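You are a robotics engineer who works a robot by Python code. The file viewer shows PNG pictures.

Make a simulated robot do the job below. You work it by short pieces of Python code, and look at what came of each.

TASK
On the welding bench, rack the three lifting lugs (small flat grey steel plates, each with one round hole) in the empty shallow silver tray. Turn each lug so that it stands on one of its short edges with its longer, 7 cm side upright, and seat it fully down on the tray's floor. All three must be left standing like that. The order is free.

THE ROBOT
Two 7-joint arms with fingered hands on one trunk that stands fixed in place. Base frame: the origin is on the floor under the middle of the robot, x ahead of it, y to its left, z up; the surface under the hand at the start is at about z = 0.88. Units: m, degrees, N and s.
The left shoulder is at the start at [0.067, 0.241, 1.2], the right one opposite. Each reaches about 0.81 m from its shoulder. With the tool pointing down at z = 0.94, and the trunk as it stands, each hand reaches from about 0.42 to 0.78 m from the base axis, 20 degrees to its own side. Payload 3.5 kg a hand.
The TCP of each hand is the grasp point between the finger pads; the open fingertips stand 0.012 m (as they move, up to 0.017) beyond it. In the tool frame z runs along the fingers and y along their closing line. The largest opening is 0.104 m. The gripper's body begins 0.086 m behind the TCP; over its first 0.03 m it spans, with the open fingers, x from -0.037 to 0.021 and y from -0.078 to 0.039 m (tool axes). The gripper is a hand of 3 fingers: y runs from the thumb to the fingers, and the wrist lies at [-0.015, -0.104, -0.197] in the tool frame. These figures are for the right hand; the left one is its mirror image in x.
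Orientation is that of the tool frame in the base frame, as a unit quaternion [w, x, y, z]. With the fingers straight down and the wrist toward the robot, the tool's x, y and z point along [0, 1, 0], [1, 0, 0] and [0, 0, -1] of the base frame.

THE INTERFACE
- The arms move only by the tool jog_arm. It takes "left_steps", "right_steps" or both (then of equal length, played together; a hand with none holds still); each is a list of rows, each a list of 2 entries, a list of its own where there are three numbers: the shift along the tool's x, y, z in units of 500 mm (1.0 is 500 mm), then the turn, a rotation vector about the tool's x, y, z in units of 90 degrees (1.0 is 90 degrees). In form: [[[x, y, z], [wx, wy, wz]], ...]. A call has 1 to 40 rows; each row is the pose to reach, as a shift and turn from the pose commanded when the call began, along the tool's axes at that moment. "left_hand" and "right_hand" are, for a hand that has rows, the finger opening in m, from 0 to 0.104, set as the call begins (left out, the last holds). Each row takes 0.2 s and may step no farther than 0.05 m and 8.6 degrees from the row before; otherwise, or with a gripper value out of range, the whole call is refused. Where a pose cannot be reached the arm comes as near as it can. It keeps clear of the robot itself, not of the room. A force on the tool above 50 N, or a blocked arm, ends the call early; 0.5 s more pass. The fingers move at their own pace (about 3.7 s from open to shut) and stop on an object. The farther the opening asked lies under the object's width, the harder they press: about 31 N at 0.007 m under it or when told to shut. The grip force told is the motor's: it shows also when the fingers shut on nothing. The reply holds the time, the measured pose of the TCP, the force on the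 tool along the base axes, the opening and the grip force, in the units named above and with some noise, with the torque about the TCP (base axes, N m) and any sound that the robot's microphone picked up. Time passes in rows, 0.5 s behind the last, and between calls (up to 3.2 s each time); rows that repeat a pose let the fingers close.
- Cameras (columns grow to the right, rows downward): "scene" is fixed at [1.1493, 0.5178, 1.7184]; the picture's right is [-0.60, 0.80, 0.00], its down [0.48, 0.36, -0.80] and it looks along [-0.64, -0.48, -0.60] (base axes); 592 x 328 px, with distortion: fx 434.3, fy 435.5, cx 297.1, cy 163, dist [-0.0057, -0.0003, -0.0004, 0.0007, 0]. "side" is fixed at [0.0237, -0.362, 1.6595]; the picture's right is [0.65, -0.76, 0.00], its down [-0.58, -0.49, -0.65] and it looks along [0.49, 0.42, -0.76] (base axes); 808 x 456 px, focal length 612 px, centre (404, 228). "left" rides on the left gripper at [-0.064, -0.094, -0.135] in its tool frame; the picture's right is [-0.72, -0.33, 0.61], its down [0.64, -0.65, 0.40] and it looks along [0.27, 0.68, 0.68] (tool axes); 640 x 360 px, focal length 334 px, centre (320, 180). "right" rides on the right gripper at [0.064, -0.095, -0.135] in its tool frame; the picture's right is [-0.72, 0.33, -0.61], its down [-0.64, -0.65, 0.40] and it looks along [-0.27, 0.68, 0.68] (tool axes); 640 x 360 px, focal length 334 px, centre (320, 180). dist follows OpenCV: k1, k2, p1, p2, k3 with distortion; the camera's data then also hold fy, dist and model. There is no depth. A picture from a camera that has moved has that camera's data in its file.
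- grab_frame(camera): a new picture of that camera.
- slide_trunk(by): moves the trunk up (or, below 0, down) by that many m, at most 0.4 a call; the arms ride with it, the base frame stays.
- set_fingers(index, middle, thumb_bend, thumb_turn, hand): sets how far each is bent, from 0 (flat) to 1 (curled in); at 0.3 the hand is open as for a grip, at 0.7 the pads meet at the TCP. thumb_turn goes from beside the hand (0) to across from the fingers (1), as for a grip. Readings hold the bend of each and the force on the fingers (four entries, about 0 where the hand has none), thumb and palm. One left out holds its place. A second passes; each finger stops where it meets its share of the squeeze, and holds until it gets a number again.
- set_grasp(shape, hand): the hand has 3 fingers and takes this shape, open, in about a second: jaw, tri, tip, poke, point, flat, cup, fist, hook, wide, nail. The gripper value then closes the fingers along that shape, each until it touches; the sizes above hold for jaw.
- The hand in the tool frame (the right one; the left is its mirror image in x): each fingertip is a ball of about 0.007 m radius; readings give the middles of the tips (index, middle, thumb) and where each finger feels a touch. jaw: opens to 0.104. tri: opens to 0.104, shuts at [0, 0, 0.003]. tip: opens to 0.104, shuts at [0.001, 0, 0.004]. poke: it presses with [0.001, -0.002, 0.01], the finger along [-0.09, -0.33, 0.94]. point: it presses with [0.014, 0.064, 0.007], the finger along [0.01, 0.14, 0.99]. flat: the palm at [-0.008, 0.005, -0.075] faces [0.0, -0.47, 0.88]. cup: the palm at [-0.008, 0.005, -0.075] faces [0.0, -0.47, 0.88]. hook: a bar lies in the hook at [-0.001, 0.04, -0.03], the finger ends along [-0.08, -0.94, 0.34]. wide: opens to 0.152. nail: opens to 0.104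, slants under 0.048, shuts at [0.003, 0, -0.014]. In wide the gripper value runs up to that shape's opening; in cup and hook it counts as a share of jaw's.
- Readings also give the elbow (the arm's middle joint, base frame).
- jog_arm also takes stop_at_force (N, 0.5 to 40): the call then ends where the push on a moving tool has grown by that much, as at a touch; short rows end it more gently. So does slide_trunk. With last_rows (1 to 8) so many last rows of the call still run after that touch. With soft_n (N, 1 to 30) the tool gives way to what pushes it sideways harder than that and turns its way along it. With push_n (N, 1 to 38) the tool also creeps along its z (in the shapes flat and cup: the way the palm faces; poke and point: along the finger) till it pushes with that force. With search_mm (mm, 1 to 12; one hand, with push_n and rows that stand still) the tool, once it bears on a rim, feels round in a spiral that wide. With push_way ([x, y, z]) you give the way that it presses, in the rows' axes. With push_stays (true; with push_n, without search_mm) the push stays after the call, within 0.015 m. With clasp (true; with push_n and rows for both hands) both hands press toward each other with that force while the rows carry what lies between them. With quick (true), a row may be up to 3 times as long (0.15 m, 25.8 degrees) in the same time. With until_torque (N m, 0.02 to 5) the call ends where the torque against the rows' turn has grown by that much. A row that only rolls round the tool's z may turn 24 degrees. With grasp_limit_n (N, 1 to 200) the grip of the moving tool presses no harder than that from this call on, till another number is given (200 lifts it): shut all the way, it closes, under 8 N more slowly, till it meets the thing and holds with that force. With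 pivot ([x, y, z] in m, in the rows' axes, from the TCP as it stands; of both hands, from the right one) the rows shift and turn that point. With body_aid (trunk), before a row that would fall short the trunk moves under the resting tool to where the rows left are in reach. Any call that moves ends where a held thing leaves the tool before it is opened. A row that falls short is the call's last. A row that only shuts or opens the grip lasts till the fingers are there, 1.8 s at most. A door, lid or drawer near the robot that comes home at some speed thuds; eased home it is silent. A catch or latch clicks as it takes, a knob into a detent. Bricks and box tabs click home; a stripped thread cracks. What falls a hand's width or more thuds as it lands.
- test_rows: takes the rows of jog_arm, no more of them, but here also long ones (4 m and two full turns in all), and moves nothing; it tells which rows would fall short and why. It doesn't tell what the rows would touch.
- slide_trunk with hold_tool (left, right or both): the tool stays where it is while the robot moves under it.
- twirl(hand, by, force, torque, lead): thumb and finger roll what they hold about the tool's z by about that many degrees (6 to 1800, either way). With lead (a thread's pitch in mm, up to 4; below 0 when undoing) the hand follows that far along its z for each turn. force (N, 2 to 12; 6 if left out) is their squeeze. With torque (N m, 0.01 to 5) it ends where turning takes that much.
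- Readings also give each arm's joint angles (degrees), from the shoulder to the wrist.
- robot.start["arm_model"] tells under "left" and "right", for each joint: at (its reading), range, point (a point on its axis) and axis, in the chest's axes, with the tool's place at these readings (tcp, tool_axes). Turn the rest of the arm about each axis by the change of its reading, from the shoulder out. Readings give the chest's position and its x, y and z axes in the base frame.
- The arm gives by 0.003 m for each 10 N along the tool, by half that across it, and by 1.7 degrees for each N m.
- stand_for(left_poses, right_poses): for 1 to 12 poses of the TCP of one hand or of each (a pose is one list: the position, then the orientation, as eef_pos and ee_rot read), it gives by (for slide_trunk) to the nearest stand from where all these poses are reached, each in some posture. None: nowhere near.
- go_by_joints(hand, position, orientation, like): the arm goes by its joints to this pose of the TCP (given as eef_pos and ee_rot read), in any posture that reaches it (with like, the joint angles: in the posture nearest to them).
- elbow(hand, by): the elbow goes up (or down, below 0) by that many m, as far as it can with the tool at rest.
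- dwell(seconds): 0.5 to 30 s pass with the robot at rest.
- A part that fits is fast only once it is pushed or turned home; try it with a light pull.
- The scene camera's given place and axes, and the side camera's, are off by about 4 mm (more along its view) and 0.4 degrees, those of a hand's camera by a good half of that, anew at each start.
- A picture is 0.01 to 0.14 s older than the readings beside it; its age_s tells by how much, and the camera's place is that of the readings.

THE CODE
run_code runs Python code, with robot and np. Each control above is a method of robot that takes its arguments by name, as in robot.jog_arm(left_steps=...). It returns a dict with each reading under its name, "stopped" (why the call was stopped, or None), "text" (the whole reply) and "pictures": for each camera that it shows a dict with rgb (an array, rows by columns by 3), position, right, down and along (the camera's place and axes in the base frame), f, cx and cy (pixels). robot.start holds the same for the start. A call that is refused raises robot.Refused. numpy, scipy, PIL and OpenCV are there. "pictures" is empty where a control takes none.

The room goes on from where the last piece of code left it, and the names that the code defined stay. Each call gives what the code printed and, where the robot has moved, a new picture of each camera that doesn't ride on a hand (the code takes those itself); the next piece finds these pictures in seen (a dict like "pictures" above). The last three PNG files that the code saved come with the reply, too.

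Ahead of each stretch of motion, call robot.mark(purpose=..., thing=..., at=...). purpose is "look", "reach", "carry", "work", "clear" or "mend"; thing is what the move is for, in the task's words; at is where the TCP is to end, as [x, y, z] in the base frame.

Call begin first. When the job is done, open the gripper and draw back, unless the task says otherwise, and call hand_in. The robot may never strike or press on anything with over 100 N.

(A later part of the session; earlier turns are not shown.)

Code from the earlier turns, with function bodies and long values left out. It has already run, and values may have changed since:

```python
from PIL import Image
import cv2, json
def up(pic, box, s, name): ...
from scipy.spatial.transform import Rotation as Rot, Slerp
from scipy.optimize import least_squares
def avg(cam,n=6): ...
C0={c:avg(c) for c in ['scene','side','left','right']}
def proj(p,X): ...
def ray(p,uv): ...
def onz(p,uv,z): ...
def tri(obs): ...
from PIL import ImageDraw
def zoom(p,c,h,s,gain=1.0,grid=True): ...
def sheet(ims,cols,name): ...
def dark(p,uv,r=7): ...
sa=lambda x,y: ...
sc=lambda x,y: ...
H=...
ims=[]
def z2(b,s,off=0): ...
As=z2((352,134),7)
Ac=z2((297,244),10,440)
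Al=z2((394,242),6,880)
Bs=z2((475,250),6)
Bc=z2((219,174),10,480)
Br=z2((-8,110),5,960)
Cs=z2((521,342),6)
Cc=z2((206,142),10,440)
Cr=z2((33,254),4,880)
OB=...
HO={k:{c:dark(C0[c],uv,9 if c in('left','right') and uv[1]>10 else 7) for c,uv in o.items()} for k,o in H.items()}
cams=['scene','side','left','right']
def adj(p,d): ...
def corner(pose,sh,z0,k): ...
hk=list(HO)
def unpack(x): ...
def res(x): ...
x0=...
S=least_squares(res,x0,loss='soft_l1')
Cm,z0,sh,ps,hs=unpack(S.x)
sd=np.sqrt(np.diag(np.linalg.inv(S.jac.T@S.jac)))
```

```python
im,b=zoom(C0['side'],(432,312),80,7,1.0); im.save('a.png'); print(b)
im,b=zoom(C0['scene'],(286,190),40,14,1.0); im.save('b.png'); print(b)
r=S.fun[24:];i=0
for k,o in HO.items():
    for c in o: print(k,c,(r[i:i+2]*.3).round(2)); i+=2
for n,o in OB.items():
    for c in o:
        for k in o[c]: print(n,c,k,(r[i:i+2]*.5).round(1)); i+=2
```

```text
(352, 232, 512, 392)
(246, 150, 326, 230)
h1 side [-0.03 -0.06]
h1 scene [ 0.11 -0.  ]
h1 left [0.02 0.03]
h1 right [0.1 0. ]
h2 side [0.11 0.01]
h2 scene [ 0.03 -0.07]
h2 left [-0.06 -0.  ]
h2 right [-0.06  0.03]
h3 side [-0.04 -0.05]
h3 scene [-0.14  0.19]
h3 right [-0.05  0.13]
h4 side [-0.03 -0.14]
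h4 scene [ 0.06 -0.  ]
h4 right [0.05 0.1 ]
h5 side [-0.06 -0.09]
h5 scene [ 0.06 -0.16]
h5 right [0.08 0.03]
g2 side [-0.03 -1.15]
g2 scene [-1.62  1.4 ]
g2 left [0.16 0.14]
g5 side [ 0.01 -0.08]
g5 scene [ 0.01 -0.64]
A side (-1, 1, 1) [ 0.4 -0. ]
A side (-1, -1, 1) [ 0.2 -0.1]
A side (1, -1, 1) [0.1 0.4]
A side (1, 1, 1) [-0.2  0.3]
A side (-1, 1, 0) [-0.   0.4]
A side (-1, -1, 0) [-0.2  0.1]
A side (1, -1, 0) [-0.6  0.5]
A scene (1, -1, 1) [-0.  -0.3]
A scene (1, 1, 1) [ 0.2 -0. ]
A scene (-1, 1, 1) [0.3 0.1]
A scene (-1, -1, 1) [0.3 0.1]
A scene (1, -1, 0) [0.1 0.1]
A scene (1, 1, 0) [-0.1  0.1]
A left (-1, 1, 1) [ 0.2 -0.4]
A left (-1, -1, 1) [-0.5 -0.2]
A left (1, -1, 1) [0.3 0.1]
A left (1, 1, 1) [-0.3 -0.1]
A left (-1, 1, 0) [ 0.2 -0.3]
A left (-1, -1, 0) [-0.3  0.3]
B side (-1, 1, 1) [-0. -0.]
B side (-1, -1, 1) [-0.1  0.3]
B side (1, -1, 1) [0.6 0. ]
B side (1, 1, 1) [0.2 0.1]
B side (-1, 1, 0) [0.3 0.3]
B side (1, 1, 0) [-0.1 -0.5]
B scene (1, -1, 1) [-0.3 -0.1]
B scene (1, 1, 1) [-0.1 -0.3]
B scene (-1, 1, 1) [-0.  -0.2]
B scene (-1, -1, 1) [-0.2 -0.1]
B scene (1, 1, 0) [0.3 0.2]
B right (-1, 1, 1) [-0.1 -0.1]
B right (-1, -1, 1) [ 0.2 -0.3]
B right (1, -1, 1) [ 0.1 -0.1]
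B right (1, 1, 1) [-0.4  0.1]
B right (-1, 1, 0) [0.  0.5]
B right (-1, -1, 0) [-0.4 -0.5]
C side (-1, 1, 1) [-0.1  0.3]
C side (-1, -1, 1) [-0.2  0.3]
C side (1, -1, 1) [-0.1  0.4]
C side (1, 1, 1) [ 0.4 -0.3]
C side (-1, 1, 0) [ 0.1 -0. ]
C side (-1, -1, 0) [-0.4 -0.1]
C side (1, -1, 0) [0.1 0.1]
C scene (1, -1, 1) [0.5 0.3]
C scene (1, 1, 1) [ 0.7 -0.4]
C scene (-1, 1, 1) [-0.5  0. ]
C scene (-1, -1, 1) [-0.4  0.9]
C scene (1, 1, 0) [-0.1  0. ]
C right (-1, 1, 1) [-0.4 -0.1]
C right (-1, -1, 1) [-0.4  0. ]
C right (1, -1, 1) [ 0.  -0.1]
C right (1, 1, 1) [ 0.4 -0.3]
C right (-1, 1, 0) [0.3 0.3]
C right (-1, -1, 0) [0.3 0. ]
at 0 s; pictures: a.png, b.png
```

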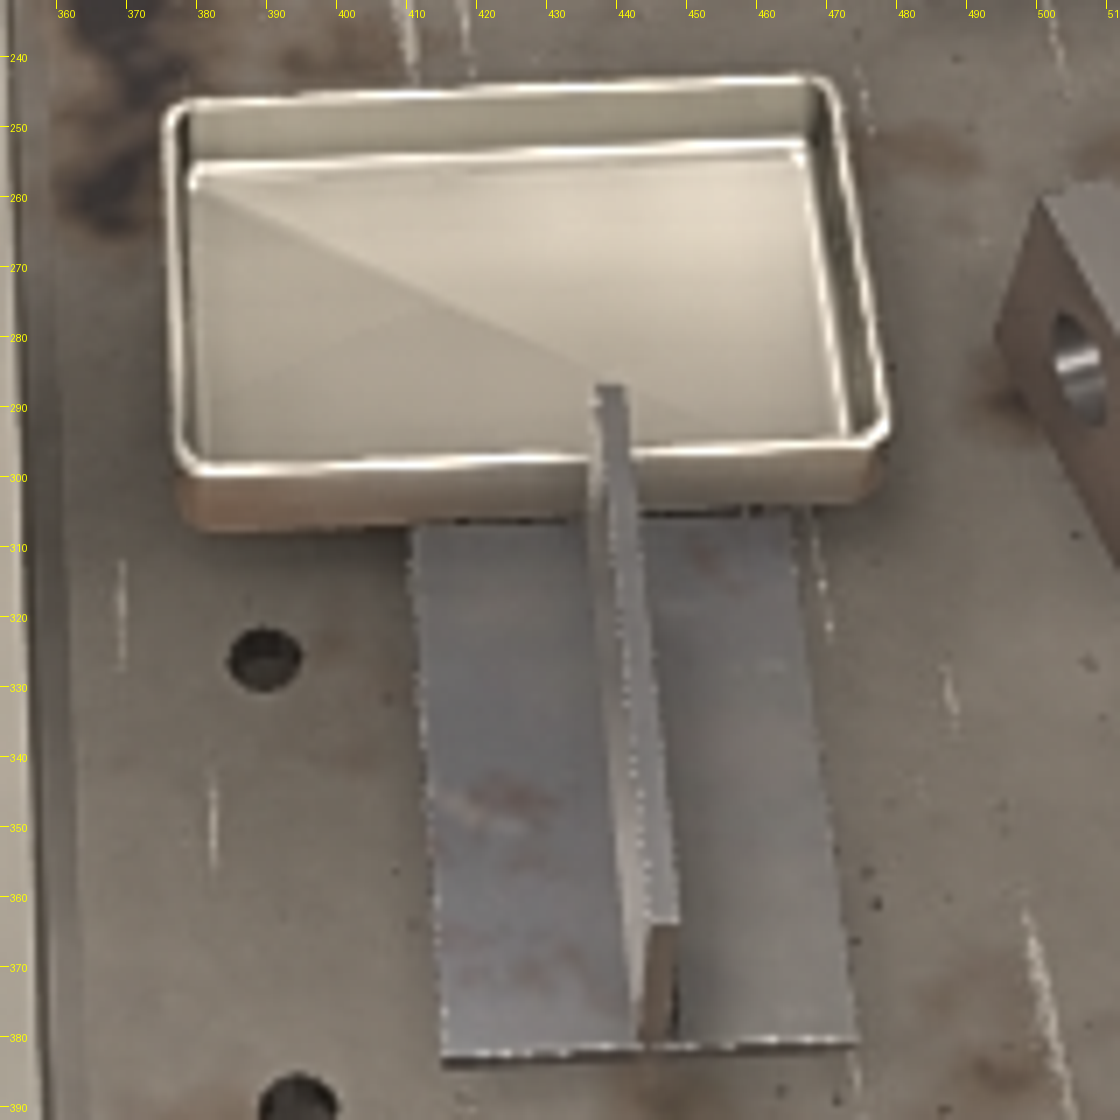

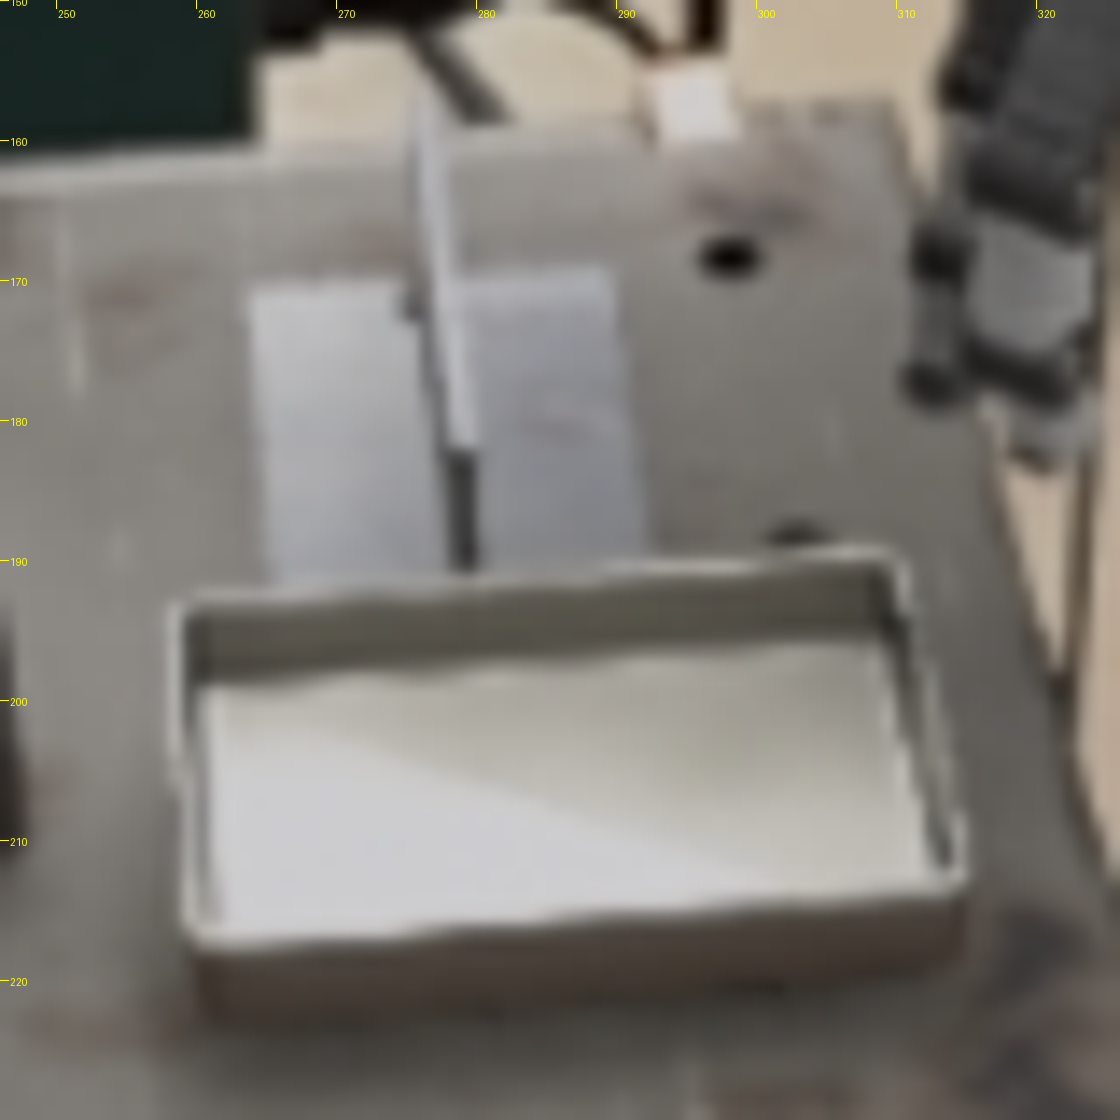

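```python
HO['g2']['side']=np.array(sa(168,406));HO['g2']['scene']=dark(C0['scene'],sc(870,657),4);HO['g5']['scene']=np.array([246+729/14,150+257/14])
S=least_squares(res,S.x,loss='soft_l1');Cm,z0,sh,ps,hs=unpack(S.x)
print(S.x[:24].reshape(4,6).round(4));print(z0,sh,{n:(p[:2].round(4),np.degrees(p[2]).round(1)) for n,p in ps.items()},hs);print(np.abs(S.fun[24:]).max(),S.fun[24:].std())
ts=z2((352,232),7);tc=z2((246,150),14)
TR=[]
for a,b in [((166,106),(966,885)),((829,77),(190,946)),((888,441),(173,603)),((182,471),(897,553)),((611,385),(462,447)),((663,923),(428,92)),((441,1056),(611,267)),((857,1041),(249,291))]:
    X,e=tri([(Cm['side'],ts(*a)),(Cm['scene'],tc(*b))]);TR.append(X);print(X.round(4),e)
TR=np.array(TR);tcen=TR[:4].mean(0);e1=(TR[1]+TR[2]-TR[0]-TR[3])/2;e2=(TR[0]+TR[1]-TR[2]-TR[3])/2
print(tcen,e1,np.linalg.norm(e1),np.degrees(np.arctan2(e1[1],e1[0])),e2,np.linalg.norm(e2),np.degrees(np.arctan2(e2[1],e2[0])))
st=robot.start
print(st['chest position'],st['chest axes'])
AM=st['arm_model']
def fk(hand,q,cp,cA):
    m=AM[hand];R=np.eye(3);t=np.zeros(3);pts=[]
    for i in range(7):
        p=np.array(m['point'][i]);a=np.array(m['axis'][i]);a=a/np.linalg.norm(a)
        pts.append(R@p+t)
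        Ri=Rot.from_rotvec(a*np.radians(q[i]-m['at'][i])).as_matrix()
        t=R@(p-Ri@p)+t;R=R@Ri
    tcp=R@np.array(m['tcp'])+t;Rt=R@np.array(m['tool_axes']).T
    return cA@tcp+cp,cA@Rt,np.array(pts)@cA.T+cp
cp0=np.array(st['chest position']);cA0=np.array(st['chest axes']).T
for h in['left','right']: print(fk(h,st[h+'_joint angles'],cp0,cA0))
```

```text
[[ 0.0029  0.002  -0.0011  0.0035 -0.0025 -0.0004]
 [ 0.0007 -0.0004 -0.0048 -0.0032  0.      0.0003]
 [-0.0001 -0.0023  0.     -0.0023  0.0011 -0.0004]
 [-0.001   0.0011  0.0018 -0.0016  0.0015  0.0007]]
0.8893984276321105 [0.06940086 0.05476134 0.05866155 0.01636947] {'A': (array([0.5904, 0.1675]), np.float64(3.0)), 'B': (array([ 0.5203, -0.1471]), np.float64(59.7)), 'C': (array([ 0.4391, -0.2767]), np.float64(-30.1))} {'h1': array([ 0.7845312, -0.0384045]), 'h2': array([ 0.71367449, -0.1093357 ]), 'h3': array([ 0.64251228, -0.17979049]), 'h4': array([ 0.57206857, -0.25091954]), 'h5': array([ 0.50121223, -0.32183474]), 'g2': array([0.50741187, 0.09716008]), 'g5': array([ 0.29384845, -0.11710281])}
2.3118426199806663 0.5639286456688684
[0.4485 0.0544 0.9119] [array([0.4, 0. ]), array([0.2, 0. ])]
[ 0.5504 -0.0525  0.9126] [array([ 0.4, -0. ]), array([0.2, 0. ])]
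[ 0.4791 -0.1194  0.913 ] [array([-0.1,  0. ]), array([-0.1,  0. ])]
[ 0.3785 -0.0126  0.9122] [array([-0.1, -0. ]), array([-0.1,  0. ])]
[ 0.4349 -0.0794  0.9441] [array([-0.,  0.]), array([-0.,  0.])]
[ 0.3468 -0.1604  0.9442] [array([-0.6, -0. ]), array([-0.3,  0. ])]
[ 0.3201 -0.1314  0.8936] [array([-0.2, -0. ]), array([-0.1,  0. ])]
[ 0.3744 -0.1899  0.8934] [array([-0.4,  0. ]), array([-0.2,  0. ])]
[ 0.46415245 -0.03253303  0.91241555] [ 0.10126446 -0.10681493  0.00073589] 0.1471885272170008 -46.52799099134703 [ 0.07067689  0.06697531 -0.0003649 ] 0.09737067453222135 43.45963834387309
[0.0463, 0.0008, 1.2022] [[0.9915, 0.0, -0.13], [0.0, 1.0, 0.0], [0.13, 0.0, 0.9915]]
(array([0.52904634, 0.14710253, 1.17803561]), array([[ 1.35565649e-03,  1.00001831e+00, -8.55632350e-04],
       [ 9.99999178e-01, -1.36425908e-03,  2.93661284e-04],
       [ 2.58128980e-04, -8.56032309e-04, -1.00001907e+00]]), array([[0.06613   , 0.1743    , 1.1996    ],
       [0.06613   , 0.2413    , 1.1996    ],
       [0.14694225, 0.28082903, 1.190316  ],
       [0.34684584, 0.35466182, 1.18761302],
       [0.39045413, 0.29863458, 1.24858415],
       [0.42482   , 0.16233924, 1.37532259],
       [0.45787713, 0.16229045, 1.33143603]]))
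(array([ 0.47080456, -0.33604961,  1.16038334]), array([[ 8.05578886e-05,  9.99985101e-01,  5.82933565e-04],
       [ 1.00000000e+00, -9.17489847e-05, -2.32650228e-04],
       [-2.05730631e-04,  5.82974932e-04, -9.99985063e-01]]), array([[ 0.06613   , -0.1727    ,  1.1996    ],
       [ 0.06613   , -0.2397    ,  1.1996    ],
       [ 0.10539539, -0.32010725,  1.18615581],
       [ 0.21775754, -0.50073432,  1.17348167],
       [ 0.27903696, -0.46639362,  1.23524435],
       [ 0.36626293, -0.35109297,  1.35758378],
       [ 0.3993609 , -0.35110845,  1.31372799]]))
at 0 s; pictures: none, as the robot has not moved
```

```python
def az(a): a=np.radians(a); return np.array([np.cos(a),np.sin(a),0.])
UP=np.array([0,0,1.])
def face(p,n,side,s=6,pose=None):
    x,y,a=pose if pose is not None else ps[n];u=az(np.degrees(a));v=az(np.degrees(a)+90)
    U,W=np.meshgrid(np.arange(-45*s,45*s)/s/1000,np.arange(70*s,-10*s,-1)/s/1000)
    X=np.array([x,y,z0])+side*v*sh[3]/2+U.reshape(-1,1)*u+W.reshape(-1,1)*UP
    uv=(proj(p,X)-.5).astype(np.float32).reshape(*U.shape,2)
    im=Image.fromarray(np.clip(cv2.remap(p['rgb'],uv[...,0],uv[...,1],cv2.INTER_CUBIC)*1.5,0,255).astype(np.uint8));d=ImageDraw.Draw(im)
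    for i in range(-40,41,10):
        for j in range(0,61,10): d.ellipse([(i+45)*s-1,(70-j)*s-1,(i+45)*s+1,(70-j)*s+1],fill='yellow')
    return im
sheet([face(Cm['side'],'A',-1),face(Cm['side'],'B',1),face(Cm['side'],'C',-1),face(Cm['scene'],'C',1)],2,'a.png')
def ori(ya,zs,tilt):
    y=az(ya);z=np.sin(np.radians(tilt))*az(ya+90*zs)-np.cos(np.radians(tilt))*UP
    return np.stack([np.cross(y,z),y,z],1)
def q2R(q): return Rot.from_quat([q[1],q[2],q[3],q[0]]).as_matrix()
def R2q(R): q=Rot.from_matrix(R).as_quat(); return [q[3],q[0],q[1],q[2]]
last=robot.start
def pose(h): return np.array(last[h+'_eef_pos']),q2R(last[h+'_ee_rot'])
def torows(h,poses,base=None):
    p0,R0=base or pose(h)
    return [[list(map(float,R0.T@(p-p0)/.5)),list(map(float,Rot.from_matrix(R0.T@R).as_rotvec()/(np.pi/2)))] for p,R in poses]
E1=az(-46.5);E2=az(43.5);TC=np.array([tcen[0],tcen[1],z0+.002])
def lugp(n): return np.array([ps[n][0],ps[n][1],z0])
def seq(n,ya,zs,t,slot,yb):
    R=ori(ya,zs,t);g=lugp(n)-.015*az(ya+90*zs)+.046*UP
    Rb=ori(yb,-zs,97.2-t);pl=TC+slot*E1+.046*UP-.016*az(yb-90*zs)
    return [(g-.08*R[:,2],R),(g,R),(g+.07*UP,R),((g+pl)/2+.09*UP,Slerp([0,1],Rot.from_matrix([R,Rb]))(.5).as_matrix()),(pl+.07*UP,Rb),(pl,Rb),(pl-.08*Rb[:,2],Rb)]
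for h,a in [('left',('A',-87,1,50,-.05,-46.5)),('left',('A',93,-1,50,-.05,-46.5)),('right',('C',60,1,55,0,133.5)),('right',('C',60,-1,50,0,-46.5)),('right',('B',-30,1,55,.05,133.5)),('right',('B',150,-1,50,.05,-46.5)),('left',('B',-30,-1,50,.05,-46.5))]:
    r=robot.test_rows(**{h+'_steps':torows(h,seq(*a))});print(h,a,r['text'])
print(r.keys())
```

```text
left ('A', -87, 1, 50, -0.05, -46.5) every row is in reach
left fingertips at the last pose, as now bent (base frame): [[0.519, 0.008, 0.995], [0.527, 0.015, 0.982], [0.442, 0.097, 0.992]]
left ('A', 93, -1, 50, -0.05, -46.5) left hand would fall short: row 1, 2, 3, 4, 7 (row 1: joint 6, 7 at its end (1 is at the shoulder); short by 0.044 m and 24.0 degrees; the last pose is in reach with the trunk moved by 0.15 m; with body_aid the robot looks for a place from which the rows are in reach)
left fingertips at the last pose, as now bent (base frame): [[0.413, -0.091, 0.987], [0.423, -0.084, 0.998], [0.335, -0.004, 0.992]]
right ('C', 60, 1, 55, 0, 133.5) right hand would fall short: row 1, 2, 3, 4, 5, 6, 7 (row 1: joint 7 at its end (1 is at the shoulder); short by 0.103 m and 44.0 degrees; another posture of the arm reaches the last pose; with body_aid the robot looks for a place from which the rows are in reach)
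right fingertips at the last pose, as now bent (base frame): [[0.372, -0.041, 0.991], [0.381, -0.031, 1.001], [0.455, -0.123, 0.995]]
right ('C', 60, -1, 50, 0, -46.5) right hand would fall short: row 1, 2, 3, 4, 5, 6, 7 (row 1: joint 4 at its end (1 is at the shoulder); short by 0.122 m and 42.0 degrees; the last pose is in reach with the trunk moved by 0.05 m; with body_aid the robot looks for a place from which the rows are in reach)
right fingertips at the last pose, as now bent (base frame): [[0.455, -0.122, 0.994], [0.447, -0.131, 0.981], [0.37, -0.041, 0.991]]
right ('B', -30, 1, 55, 0.05, 133.5) right hand would fall short: row 7 (row 7: joint 3, 5, 7 at its end (1 is at the shoulder); short by 0.06 m and 0.0 degrees; another posture of the arm reaches the last pose; with body_aid the robot looks for a place from which the rows are in reach)
right fingertips at the last pose, as now bent (base frame): [[0.406, -0.077, 0.991], [0.415, -0.067, 1.001], [0.49, -0.159, 0.995]]
right ('B', 150, -1, 50, 0.05, -46.5) right hand would fall short: row 1, 2, 3, 4, 7 (row 1: joint 7 at its end (1 is at the shoulder); short by 0.161 m and 115.0 degrees; the last pose is in reach with the trunk moved by 0.05 m; with body_aid the robot looks for a place from which the rows are in reach)
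right fingertips at the last pose, as now bent (base frame): [[0.489, -0.159, 0.994], [0.482, -0.167, 0.981], [0.405, -0.077, 0.991]]
left ('B', -30, -1, 50, 0.05, -46.5) every row is in reach
left fingertips at the last pose, as now bent (base frame): [[0.482, -0.164, 0.987], [0.492, -0.156, 0.998], [0.404, -0.077, 0.992]]
dict_keys(['stopped', 'text', 'every row is in reach', 'left fingertips at the last pose, as now bent (base frame)', 'pictures'])
at 0 s; pictures: scene, side, a.png
```

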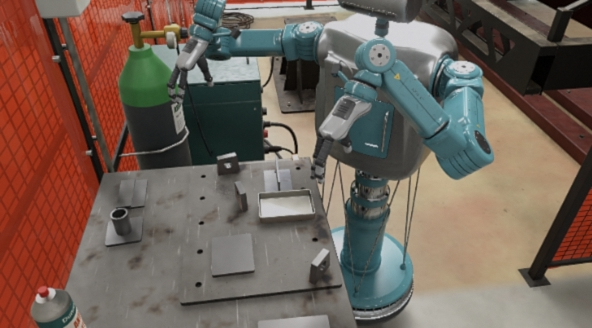

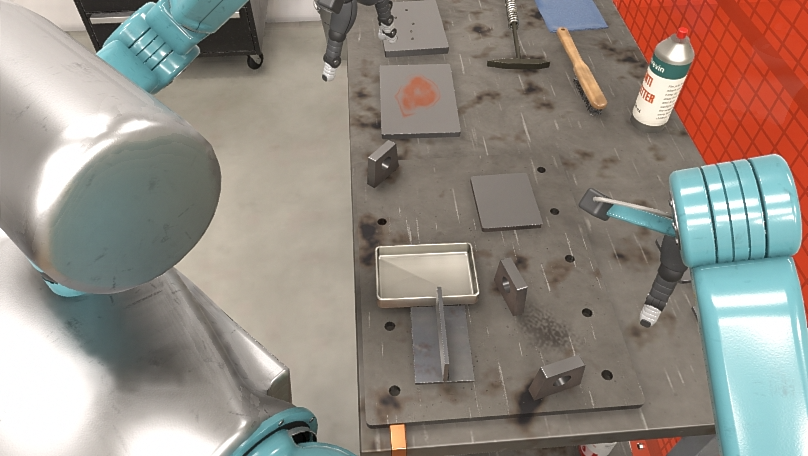

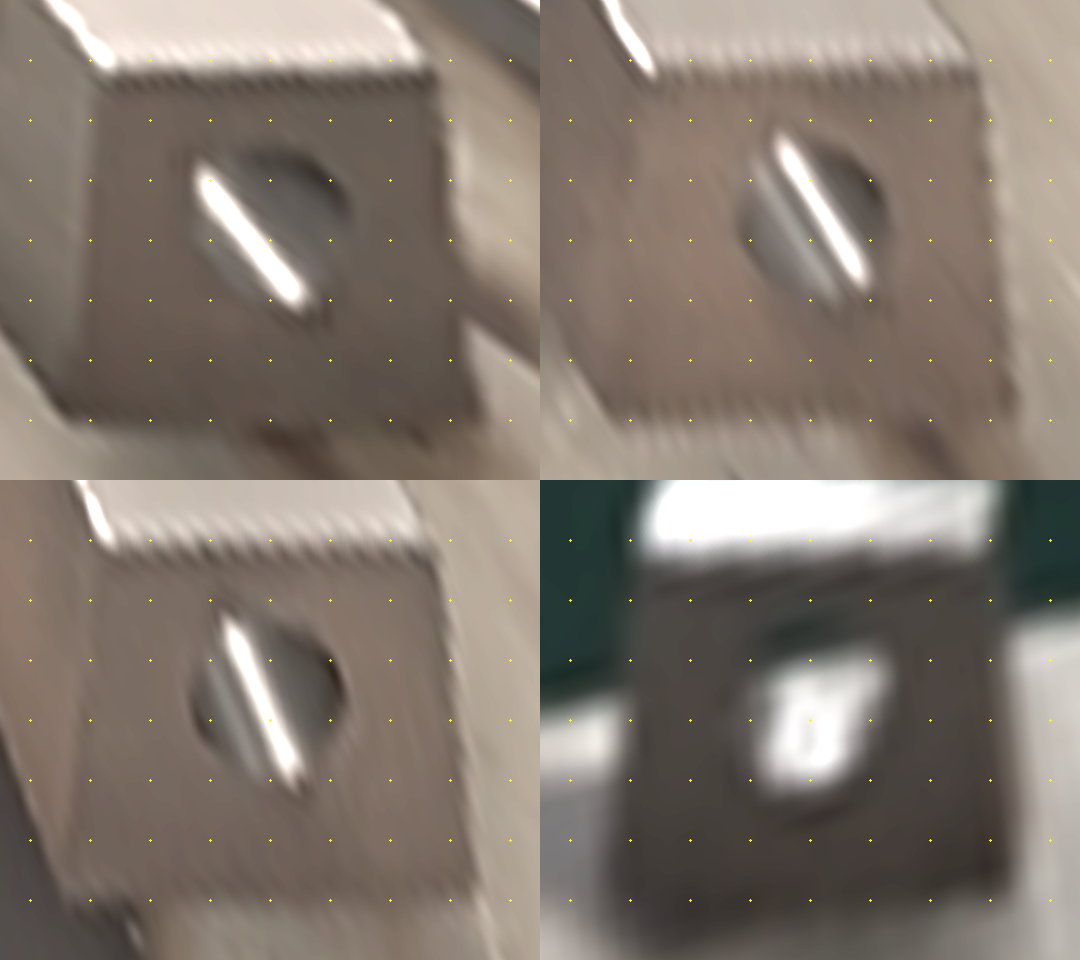

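```python
def ik(h,p,R,q0,dz=0,w=.0):
    rg=np.array(AM[h]['range']);mid=rg.mean(1);hw=(rg[:,1]-rg[:,0])/2
    def f(q):
        t,Rt,_=fk(h,q,cp0+dz*UP,cA0)
        return np.r_[(t-p)*1000,Rot.from_matrix(R.T@Rt).as_rotvec()*200,((q-mid)/hw)**4*1.0,(q-q0)*w]
    s=least_squares(f,np.clip(q0,rg[:,0]+.01,rg[:,1]-.01),bounds=(rg[:,0],rg[:,1]),max_nfev=60)
    return s.x,np.linalg.norm(s.fun[:6])
rng=np.random.default_rng(0)
def allik(h,p,R,dz):
    out=[]
    for j5,j6,j7 in [(-90,70,-90),(90,70,90),(90,-70,90),(-90,-70,-90),(0,70,0),(0,-70,0)]:
        q,e=ik(h,p,R,np.array([40,30,-30,100,j5,j6,j7.]),dz)
        if e<1 and not any(np.abs(q-o).max()<25 for o in out): out.append(q)
    return [o.round().astype(int).tolist() for o in out]
import time;t0=time.time()
for dz in [0,.1]:
  print('dz',dz)
  for h,a in [('left',('A',-87,1,50,-.05,-46.5)),('left',('B',-30,-1,50,.0,-46.5)),('left',('C',-120,1,50,.05,-46.5)),('right',('C',60,1,55,0.05,133.5)),('right',('C',60,-1,50,0.05,-46.5)),('right',('B',-30,1,55,.0,133.5)),('right',('B',150,-1,50,.0,-46.5))]:
    s=seq(*a);print(h,a,'\n   pick',allik(h,*s[1],dz),'\n   place',allik(h,*s[5],dz))
print(time.time()-t0)
h,a='left',('C',-120,1,50,.05,-46.5)
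print(robot.test_rows(**{h+'_steps':torows(h,seq(*a))})['text'])
```

```text
Traceback (most recent call last):
  File "code8", line 13
    q,e=ik(h,p,R,np.array([40,30,-30,100,j5,j6,j7.]),dz)
                                                  ^
SyntaxError: invalid syntax
at 0 s; pictures: none, as the robot has not moved
```

```python
def ik(h,p,R,q0,dz=0,w=.0):
    rg=np.array(AM[h]['range']);mid=rg.mean(1);hw=(rg[:,1]-rg[:,0])/2
    def f(q):
        t,Rt,_=fk(h,q,cp0+dz*UP,cA0)
        return np.r_[(t-p)*1000,Rot.from_matrix(R.T@Rt).as_rotvec()*200,((q-mid)/hw)**4*1.0,(q-q0)*w]
    s=least_squares(f,np.clip(q0,rg[:,0]+.01,rg[:,1]-.01),bounds=(rg[:,0],rg[:,1]),max_nfev=60)
    return s.x,np.linalg.norm(s.fun[:6])
def allik(h,p,R,dz):
    out=[]
    for j5,j6,j7 in [(-90,70,-90),(90,70,90),(90,-70,90),(-90,-70,-90),(0,70,0),(0,-70,0)]:
        q,e=ik(h,p,R,np.array([40.,30,-30,100,j5,j6,j7]),dz)
        if e<1 and not any(np.abs(q-o).max()<25 for o in out): out.append(q)
    return [o.round().astype(int).tolist() for o in out]
import time;t0=time.time()
for dz in [0,.1]:
  print('dz',dz)
  for h,a in [('left',('A',-87,1,50,-.05,-46.5)),('left',('B',-30,-1,50,.0,-46.5)),('left',('C',-120,1,50,.05,-46.5)),('right',('C',60,1,55,0.05,133.5)),('right',('C',60,-1,50,0.05,-46.5)),('right',('B',-30,1,55,.0,133.5)),('right',('B',150,-1,50,.0,-46.5))]:
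    s=seq(*a);print(h,a,'\n   pick',allik(h,*s[1],dz),'\n   place',allik(h,*s[5],dz))
print(time.time()-t0)
h,a='left',('C',-120,1,50,.05,-46.5)
print(robot.test_rows(**{h+'_steps':torows(h,seq(*a))})['text'])
```

```text
dz 0
left ('A', -87, 1, 50, -0.05, -46.5) 
   pick [[60, 53, -67, 109, 51, -32, -44], [30, 27, -19, 109, 49, -61, -76], [39, 41, -37, 109, -127, 48, 117]] 
   place [[50, 29, -46, 93, -88, 66, -171], [100, 34, -121, 93, -14, 28, 148], [52, 30, -50, 93, 95, -63, 9], [113, 23, -144, 93, -148, -30, -66]]
left ('B', -30, -1, 50, 0.0, -46.5) 
   pick [[70, 11, -73, 69, -88, 36, -154], [67, 10, -69, 69, 88, -39, 26]] 
   place [[106, -10, -119, 107, -142, 90, -113], [20, -17, -52, 108, 138, 86, 157], [94, -4, -110, 108, 29, -97, 56], [35, -8, -63, 108, -29, -97, -8]]
left ('C', -120, 1, 50, 0.05, -46.5) 
   pick [[77, -8, -94, 84, 41, -33, -28], [63, -9, -79, 84, -140, 43, 133]] 
   place [[95, 16, -115, 66, -14, 37, 152], [64, 13, -55, 66, 97, -62, 1], [106, 7, -141, 66, -151, -39, -53], [77, 18, -81, 66, 122, -48, -5]]
right ('C', 60, 1, 55, 0.05, 133.5) 
   pick [[83, 46, -101, 48, -24, 93, 130], [67, 44, -63, 48, 130, -100, -40]] 
   place [[68, 45, -69, 100, -69, 54, 69], [44, 30, -32, 100, 89, -80, -106]]
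right ('C', 60, -1, 50, 0.05, -46.5) 
   pick [] 
   place [[105, 23, -130, 129, -161, 88, 9], [10, 0, -29, 129, 154, 80, -95], [24, 18, -44, 129, -18, -89, 108]]
right ('B', -30, 1, 55, 0.0, 133.5) 
   pick [[8, 18, -7, 126, -161, 59, -111], [14, 37, -22, 126, 15, -53, 94]] 
   place [[63, 43, -66, 108, -80, 53, 81], [41, 28, -34, 108, 83, -78, -99]]
right ('B', 150, -1, 50, 0.0, -46.5) 
   pick [[77, 47, -81, 76, -42, 73, 26], [60, 42, -52, 76, -60, 84, 35], [58, 40, -46, 76, 116, -86, -144]] 
   place [[109, 9, -133, 130, -153, 93, 22], [7, -2, -38, 130, 145, 83, -90], [20, 12, -50, 130, -28, -93, 107]]
dz 0.1
left ('A', -87, 1, 50, -0.05, -46.5) 
   pick [[52, 48, -71, 97, 43, -20, -45], [24, 27, -24, 97, 52, -45, -86], [30, 36, -37, 97, -127, 36, 104]] 
   place [[74, 32, -101, 80, -39, 33, 154], [43, 24, -48, 80, 92, -61, -8], [97, 20, -142, 80, -148, -32, -75], [84, 29, -117, 80, -13, 29, 137]]
left ('B', -30, -1, 50, 0.0, -46.5) 
   pick [[81, 2, -120, 51, 6, 20, 140], [57, 2, -63, 51, 94, -38, 2]] 
   place [[89, -11, -127, 96, -155, 88, -112], [10, -16, -48, 96, 132, 67, 164], [43, 1, -81, 96, -21, -90, 17]]
left ('C', -120, 1, 50, 0.05, -46.5) 
   pick [[58, -10, -89, 70, 37, -27, -47]] 
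   place [[76, 10, -102, 48, -28, 43, 147], [58, 7, -54, 48, 99, -60, -18], [89, 2, -141, 48, -153, -43, -57]]
right ('C', 60, 1, 55, 0.05, 133.5) 
   pick [] 
   place [[56, 40, -68, 89, -72, 52, 56], [38, 29, -37, 89, 88, -71, -121]]
right ('C', 60, -1, 50, 0.05, -46.5) 
   pick [[16, 67, -55, 130, -19, -45, 16], [-5, 55, -27, 130, -7, -41, -8]] 
   place [[5, 8, -33, 115, 151, 63, -79], [8, 11, -36, 115, -29, -65, 106]]
right ('B', -30, 1, 55, 0.0, 133.5) 
   pick [[1, 7, -3, 110, -157, 42, -131], [4, 25, -17, 110, 13, -36, 78]] 
   place [[52, 39, -67, 98, -82, 48, 66], [34, 28, -39, 98, 82, -68, -114]]
right ('B', 150, -1, 50, 0.0, -46.5) 
   pick [[61, 39, -69, 62, -52, 76, 17], [49, 31, -40, 62, 106, -88, -157]] 
   place [[94, 5, -141, 117, -164, 92, 25], [2, 5, -39, 117, 142, 66, -75], [7, 11, -45, 117, -36, -70, 112]]
14.645310640335083
every row is in reach
left fingertips at the last pose, as now bent (base frame): [[0.587, -0.064, 0.995], [0.596, -0.058, 0.982], [0.51, 0.024, 0.992]]
at 0 s; pictures: scene, side
```

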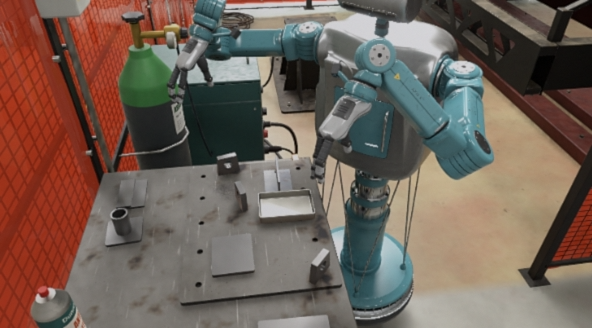

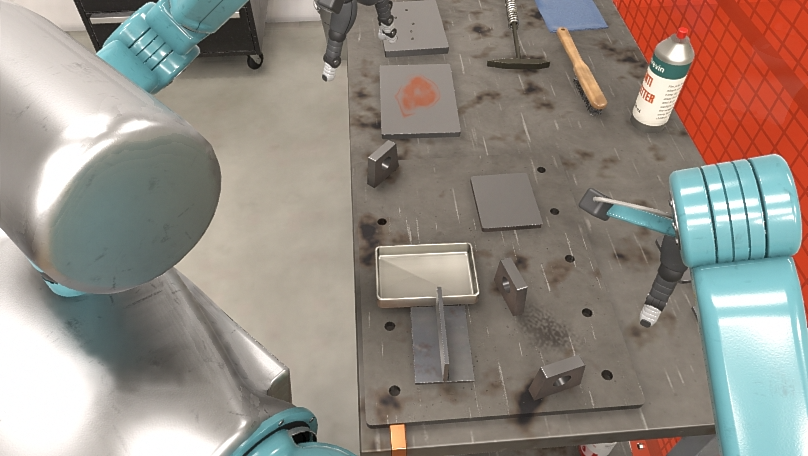

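```python
TURN=90+np.degrees(np.arctan((sh[0]-sh[1])/2/sh[2]));print(TURN)
def O(ya,t): return ori(ya,1,t)
CT=np.array([.0025,0,.006])   # pad contact centre in the tool frame
def grasp(pl,ya,t):
    R=O(ya,t);c=np.array([pl[0],pl[1],z0])-.0156*az(ya+90)+.0452*UP
    return c-R@CT,R
def place(slot,t):
    R=O(-46.5,t-TURN);c=TC+slot*E1+.0445*UP+.0215*E2
    return c-R@CT,R
def bez(P,s):
    P=[np.array(p,float) for p in P]
    while len(P)>1: P=[a*(1-s)+b*s for a,b in zip(P,P[1:])]
    return P[0]
def sm(s,a=0,b=1): s=np.clip((s-a)/(b-a),0,1); return s*s*(3-2*s)
def sample(fn,vp=.04,vr=7.5,ein=3,eout=3):
    ss=np.linspace(0,1,400);Q=[fn(s) for s in ss]
    c=np.r_[0,np.cumsum([max(np.linalg.norm(b[0]-a[0])/vp,np.degrees(Rot.from_matrix(a[1].T@b[1]).magnitude())/vr,1e-9) for a,b in zip(Q,Q[1:])])]
    n=1
    while True:
        w=np.array([min(1,(i+1)/(ein+1),(n-i)/(eout+1)) for i in range(n)])
        if w.sum()>=c[-1]: break
        n+=1
    return [fn(s) for s in np.interp(np.cumsum(w)/w.sum()*c[-1],c,ss)]
def coarse(n,ya,t,slot):
    g,R=grasp(ps[n],ya,t);p,Rb=place(slot,t)
    return [(g-.06*R[:,2],R),(g,R),(g+.06*UP,R),((g+p)/2+.12*UP,O((ya-46.5)/2,t-TURN/2)),(p+.09*UP,Rb),(p,Rb),(p-.06*Rb[:,2]+.03*UP,Rb)]
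for tb in [30,40,45]:
    sq=coarse('A',-87,45,.054)+coarse('B',-30.3,tb,0)+coarse('C',-120.1,45,-.054)
    print(tb,robot.test_rows(left_steps=torows('left',sq))['text'])
    print(allik('left',*sq[7],0),allik('left',*sq[8],0),allik('left',*sq[12],0))
for i in [5,6,14,15,19]: print(i,allik('left',*sq[i],0))
```

```text
97.11257907187657
30 left hand would fall short: row 8, 9, 10 (row 8: joint 2 at its end (1 is at the shoulder); short by 0.014 m and 6.0 degrees; another posture of the arm reaches the last pose; with body_aid the robot looks for a place from which the rows are in reach)
left fingertips at the last pose, as now bent (base frame): [[0.514, 0.01, 1.012], [0.522, 0.015, 0.998], [0.437, 0.098, 1.008]]
[] [] [[87, 23, -113, 64, 2, 51, 143], [52, 15, -40, 64, 106, -73, -4], [97, 16, -136, 64, -150, -54, -52]]
40 left hand would fall short: row 8, 9, 10 (row 8: joint 2 at its end (1 is at the shoulder); short by 0.029 m and 14.0 degrees; another posture of the arm reaches the last pose; with body_aid the robot looks for a place from which the rows are in reach)
left fingertips at the last pose, as now bent (base frame): [[0.514, 0.01, 1.012], [0.522, 0.015, 0.998], [0.437, 0.098, 1.008]]
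[] [] [[88, 26, -106, 72, -17, 43, 153], [55, 19, -46, 72, 101, -68, 0], [104, 17, -139, 72, -150, -45, -55]]
45 left hand would fall short: row 8, 9, 10, 11 (row 8: joint 2 at its end (1 is at the shoulder); short by 0.036 m and 19.0 degrees; another posture of the arm reaches the last pose; with body_aid the robot looks for a place from which the rows are in reach)
left fingertips at the last pose, as now bent (base frame): [[0.514, 0.01, 1.012], [0.522, 0.015, 0.998], [0.437, 0.098, 1.008]]
[] [] [[96, 25, -118, 76, -7, 37, 146], [56, 21, -49, 76, 98, -66, 2], [107, 16, -141, 76, -150, -40, -57]]
5 [[94, 14, -117, 59, -4, 44, 147], [64, 11, -52, 59, 101, -66, -4], [103, 7, -140, 59, -152, -46, -50]]
6 [[100, 15, -116, 52, -5, 54, 152], [73, 11, -50, 52, 105, -73, -4]]
14 [[91, -5, -97, 98, 45, -38, -12]]
15 [[92, -11, -107, 83, 49, -24, -13], [67, -9, -80, 83, 46, -45, -45], [67, -9, -80, 83, -134, 45, 135]]
19 [[96, 36, -116, 89, -14, 34, 149], [50, 29, -46, 89, 99, -66, 5], [111, 25, -143, 89, -150, -36, -63]]
at 0 s; pictures: scene, side
```

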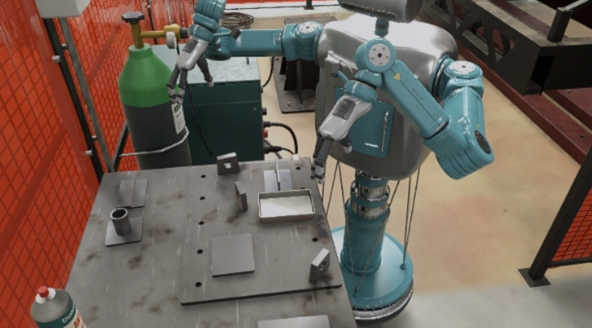

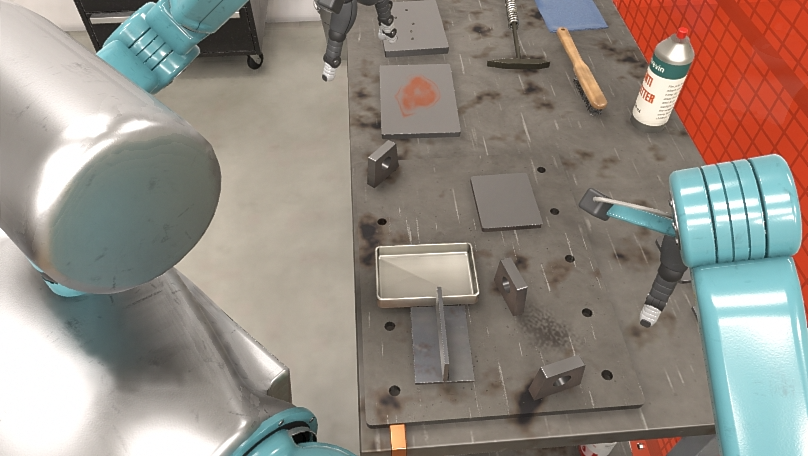

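```python
def cuw(t):
    k=(abs(t)-41.4)/15.6
    return .0156+.0012*k,.0452-.0014*k
def grasp(pl,ya,t):
    R=O(ya,t);u,w=cuw(t);c=np.array([pl[0],pl[1],z0])-np.sign(t)*u*az(ya+90)+w*UP
    return c-R@CT,R
def place(slot,t,e2=0.):
    sg=np.sign(t);R=O(-46.5,t-sg*TURN);u,w=cuw(t);a=np.radians(TURN-90)
    hgt=(sh[0]/2+u)*np.cos(a)-w*np.sin(a);al=(sh[0]/2+u)*np.sin(a)+w*np.cos(a)-sh[2]/np.cos(a)/2
    c=TC+slot*E1+hgt*UP+(sg*al+e2)*E2
    return c-R@CT,R
def coarse(n,ya,t,slot):
    g,R=grasp(ps[n],ya,t);p,Rb=place(slot,t)
    return [(g-.06*R[:,2],R),(g,R),(g+.06*UP,R),((g+p)/2+.10*UP,O((ya-46.5)/2,t-np.sign(t)*TURN/2)),(p+.07*UP,Rb),(p,Rb),(p-.06*Rb[:,2]+.03*UP,Rb)]
sq=coarse('B',-30.3,-57,.054)+coarse('C',-120.1,43,0)+coarse('A',-87,45,-.054)
r=robot.test_rows(left_steps=torows('left',sq));print(r['text'])
def show(r,h='left'):
    print('stopped:',r['stopped'],'t',r['clock'])
    for k in ['eef_pos','ee_rot','ft_force','ft_torque','finger_gap','gripper_force','finger forces','fingertips','joint angles','elbow']: print(' ',k,r[h+'_'+k])
    for k in r:
        if k not in robot.start: print(' ',k,r[k])
def go(poses,h='left',**kw):
    global last
    last=robot.jog_arm(**{h+'_steps':torows(h,poses)},**kw);show(last,h)
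    p,R=pose(h);print('  err',((p-poses[-1][0])*1000).round(1),np.degrees(Rot.from_matrix(R@poses[-1][1].T).as_rotvec()).round(2));return last
def slerp(A,B,s): return A@Rot.from_rotvec(Rot.from_matrix(A.T@B).as_rotvec()*s).as_matrix()
if 'every row is in reach' in r['text']:
    p0,R0=pose('left');g,R=grasp(ps['B'],-30.3,-57);pre=g-.06*R[:,2]
    path=sample(lambda s:(bez([p0,pre-.09*R[:,2],pre],s),slerp(R0,R,sm(s,0,.9))))
    print(len(path),robot.test_rows(left_steps=torows('left',path))['text'])
    robot.mark(purpose='reach',thing='the lifting lug next to the tray',at=g.tolist())
    go(path,left_hand=.04)
    p1=avg('left',3);Image.fromarray(p1['rgb']).resize((1280,720),Image.BICUBIC).save('a.png')
```

```text
every row is in reach
left fingertips at the last pose, as now bent (base frame): [[0.514, 0.009, 1.013], [0.522, 0.015, 0.999], [0.437, 0.097, 1.008]]
14 every row is in reach
left fingertips at the last pose, as now bent (base frame): [[0.602, -0.121, 0.976], [0.608, -0.114, 0.961], [0.504, -0.058, 0.971]]
stopped: None t 3.2
  eef_pos [0.5547, -0.0864, 0.9725]
  ee_rot [0.237, 0.762, 0.437, -0.414]
  ft_force [0.7, 0.0, 0.5]
  ft_torque [0.0, 0.0, 0.01]
  finger_gap 0.0406
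  gripper_force 0.0
  finger forces [0.1, 0.1, 0.0, 0.0, 0.0, 0.0]
  fingertips [[-0.0059, 0.0275, 0.004], [0.0104, 0.0275, 0.0037], [-0.0001, -0.0264, 0.0031]]
  joint angles [59.4, 7.7, -43.5, 65.4, 85.4, -56.8, 15.7]
  elbow [0.3177, 0.2604, 1.0301]
  left joints allow a turn about the tool's z of [40.0, -90.0]
  err [-1.4 -0.4  1.3] [ 0.01  0.04 -0.05]
at 3 s; pictures: scene, side, a.png
```

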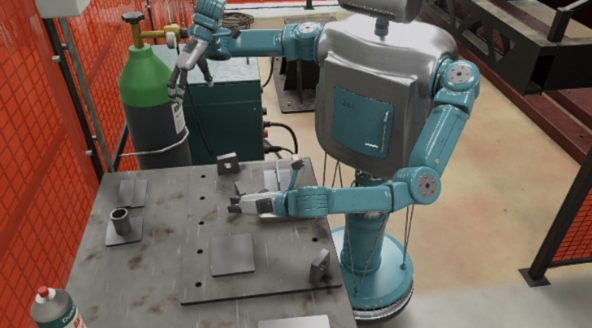

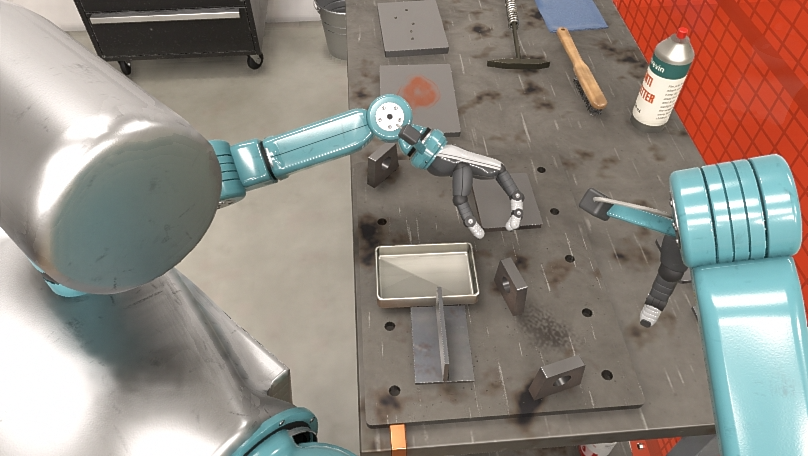

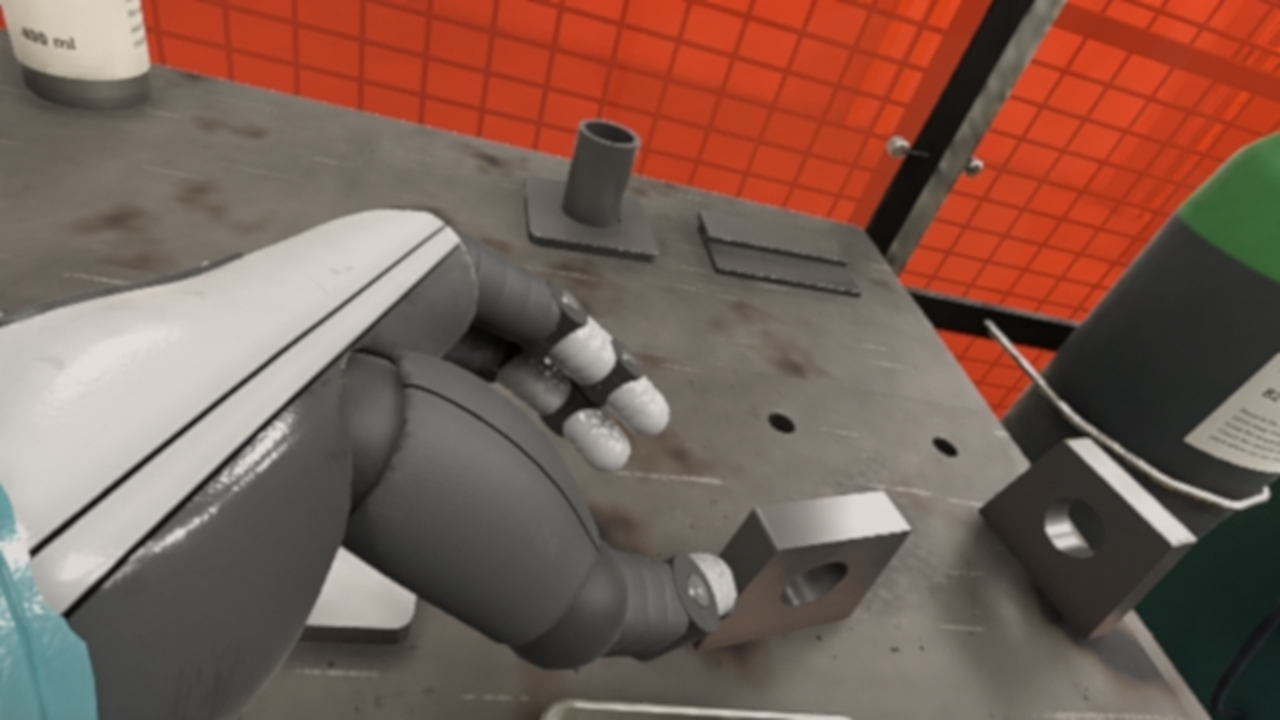

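```python
Rstart=q2R(robot.start['left_ee_rot'])
def handcam(p,R,x=None):
    d=(S.x if x is None else x)[12:18];M=R@Rstart.T
    return adj(p,np.r_[M@d[:3],M@d[3:]])
KS=[(a,b,c) for a in(-1,1) for b in(-1,1) for c in(0,1)]
ED=[(i,j) for i in range(8) for j in range(i) if sum(x!=y for x,y in zip(KS[i],KS[j]))==1]
def overlay(p,boxes,pts,c,h,s,gain=1.2):
    im,b=zoom(p,c,h,s,gain);d=ImageDraw.Draw(im)
    for B in boxes:
        uv=(proj(p,B)-b[:2])*s
        for i,j in ED: d.line([tuple(uv[i]),tuple(uv[j])],fill='lime')
    for X in pts:
        u=(proj(p,X)[0]-b[:2])*s;rr=.007*p['f']/((X-p['position'])@p['along'])*s
        d.ellipse([u[0]-rr,u[1]-rr,u[0]+rr,u[1]+rr],outline='red')
    return im,b
def box(n): return np.array([corner(ps[n],sh,z0,k) for k in KS])
def tips(h='left'):
    p,R=pose(h);return np.array(last[h+'_fingertips'])@R.T+p
def fixed(c,n=4): return dict(Cm[c],rgb=avg(c,n)['rgb'])
R1=pose('left')[1];q1=handcam(p1,R1)
im,b=overlay(q1,[box('B'),box('C')],tips(),(440,260),170,4);im.crop((0,250,1360,1050)).save('a.png');print(b)
for k,uv in [('h4',(391,211.5)),('h5',(472,223.5))]: print(k,dark(p1,uv,9),proj(q1,[*hs[k],z0]))
s1=fixed('side');c1=fixed('scene')
sheet([overlay(s1,[box('B')],tips(),(495,230),70,5)[0],overlay(c1,[box('B')],tips(),(245,200),35,10)[0]],2,'b.png')
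ims=[zoom(p1,(402,285),60,6,1.3),zoom(p1,(544,268),60,6,1.3)];sheet([i[0] for i in ims],2,'c.png');print([i[1] for i in ims])
```

```text
(270, 90, 610, 430)
h4 [390.76669096 211.72289646] [[387.17631832 211.7521603 ]]
h5 [472.61550924 223.70848364] [[469.31020958 224.01305416]]
[(342, 225, 462, 345), (484, 208, 604, 328)]
at 3 s; pictures: a.png, b.png, c.png
```

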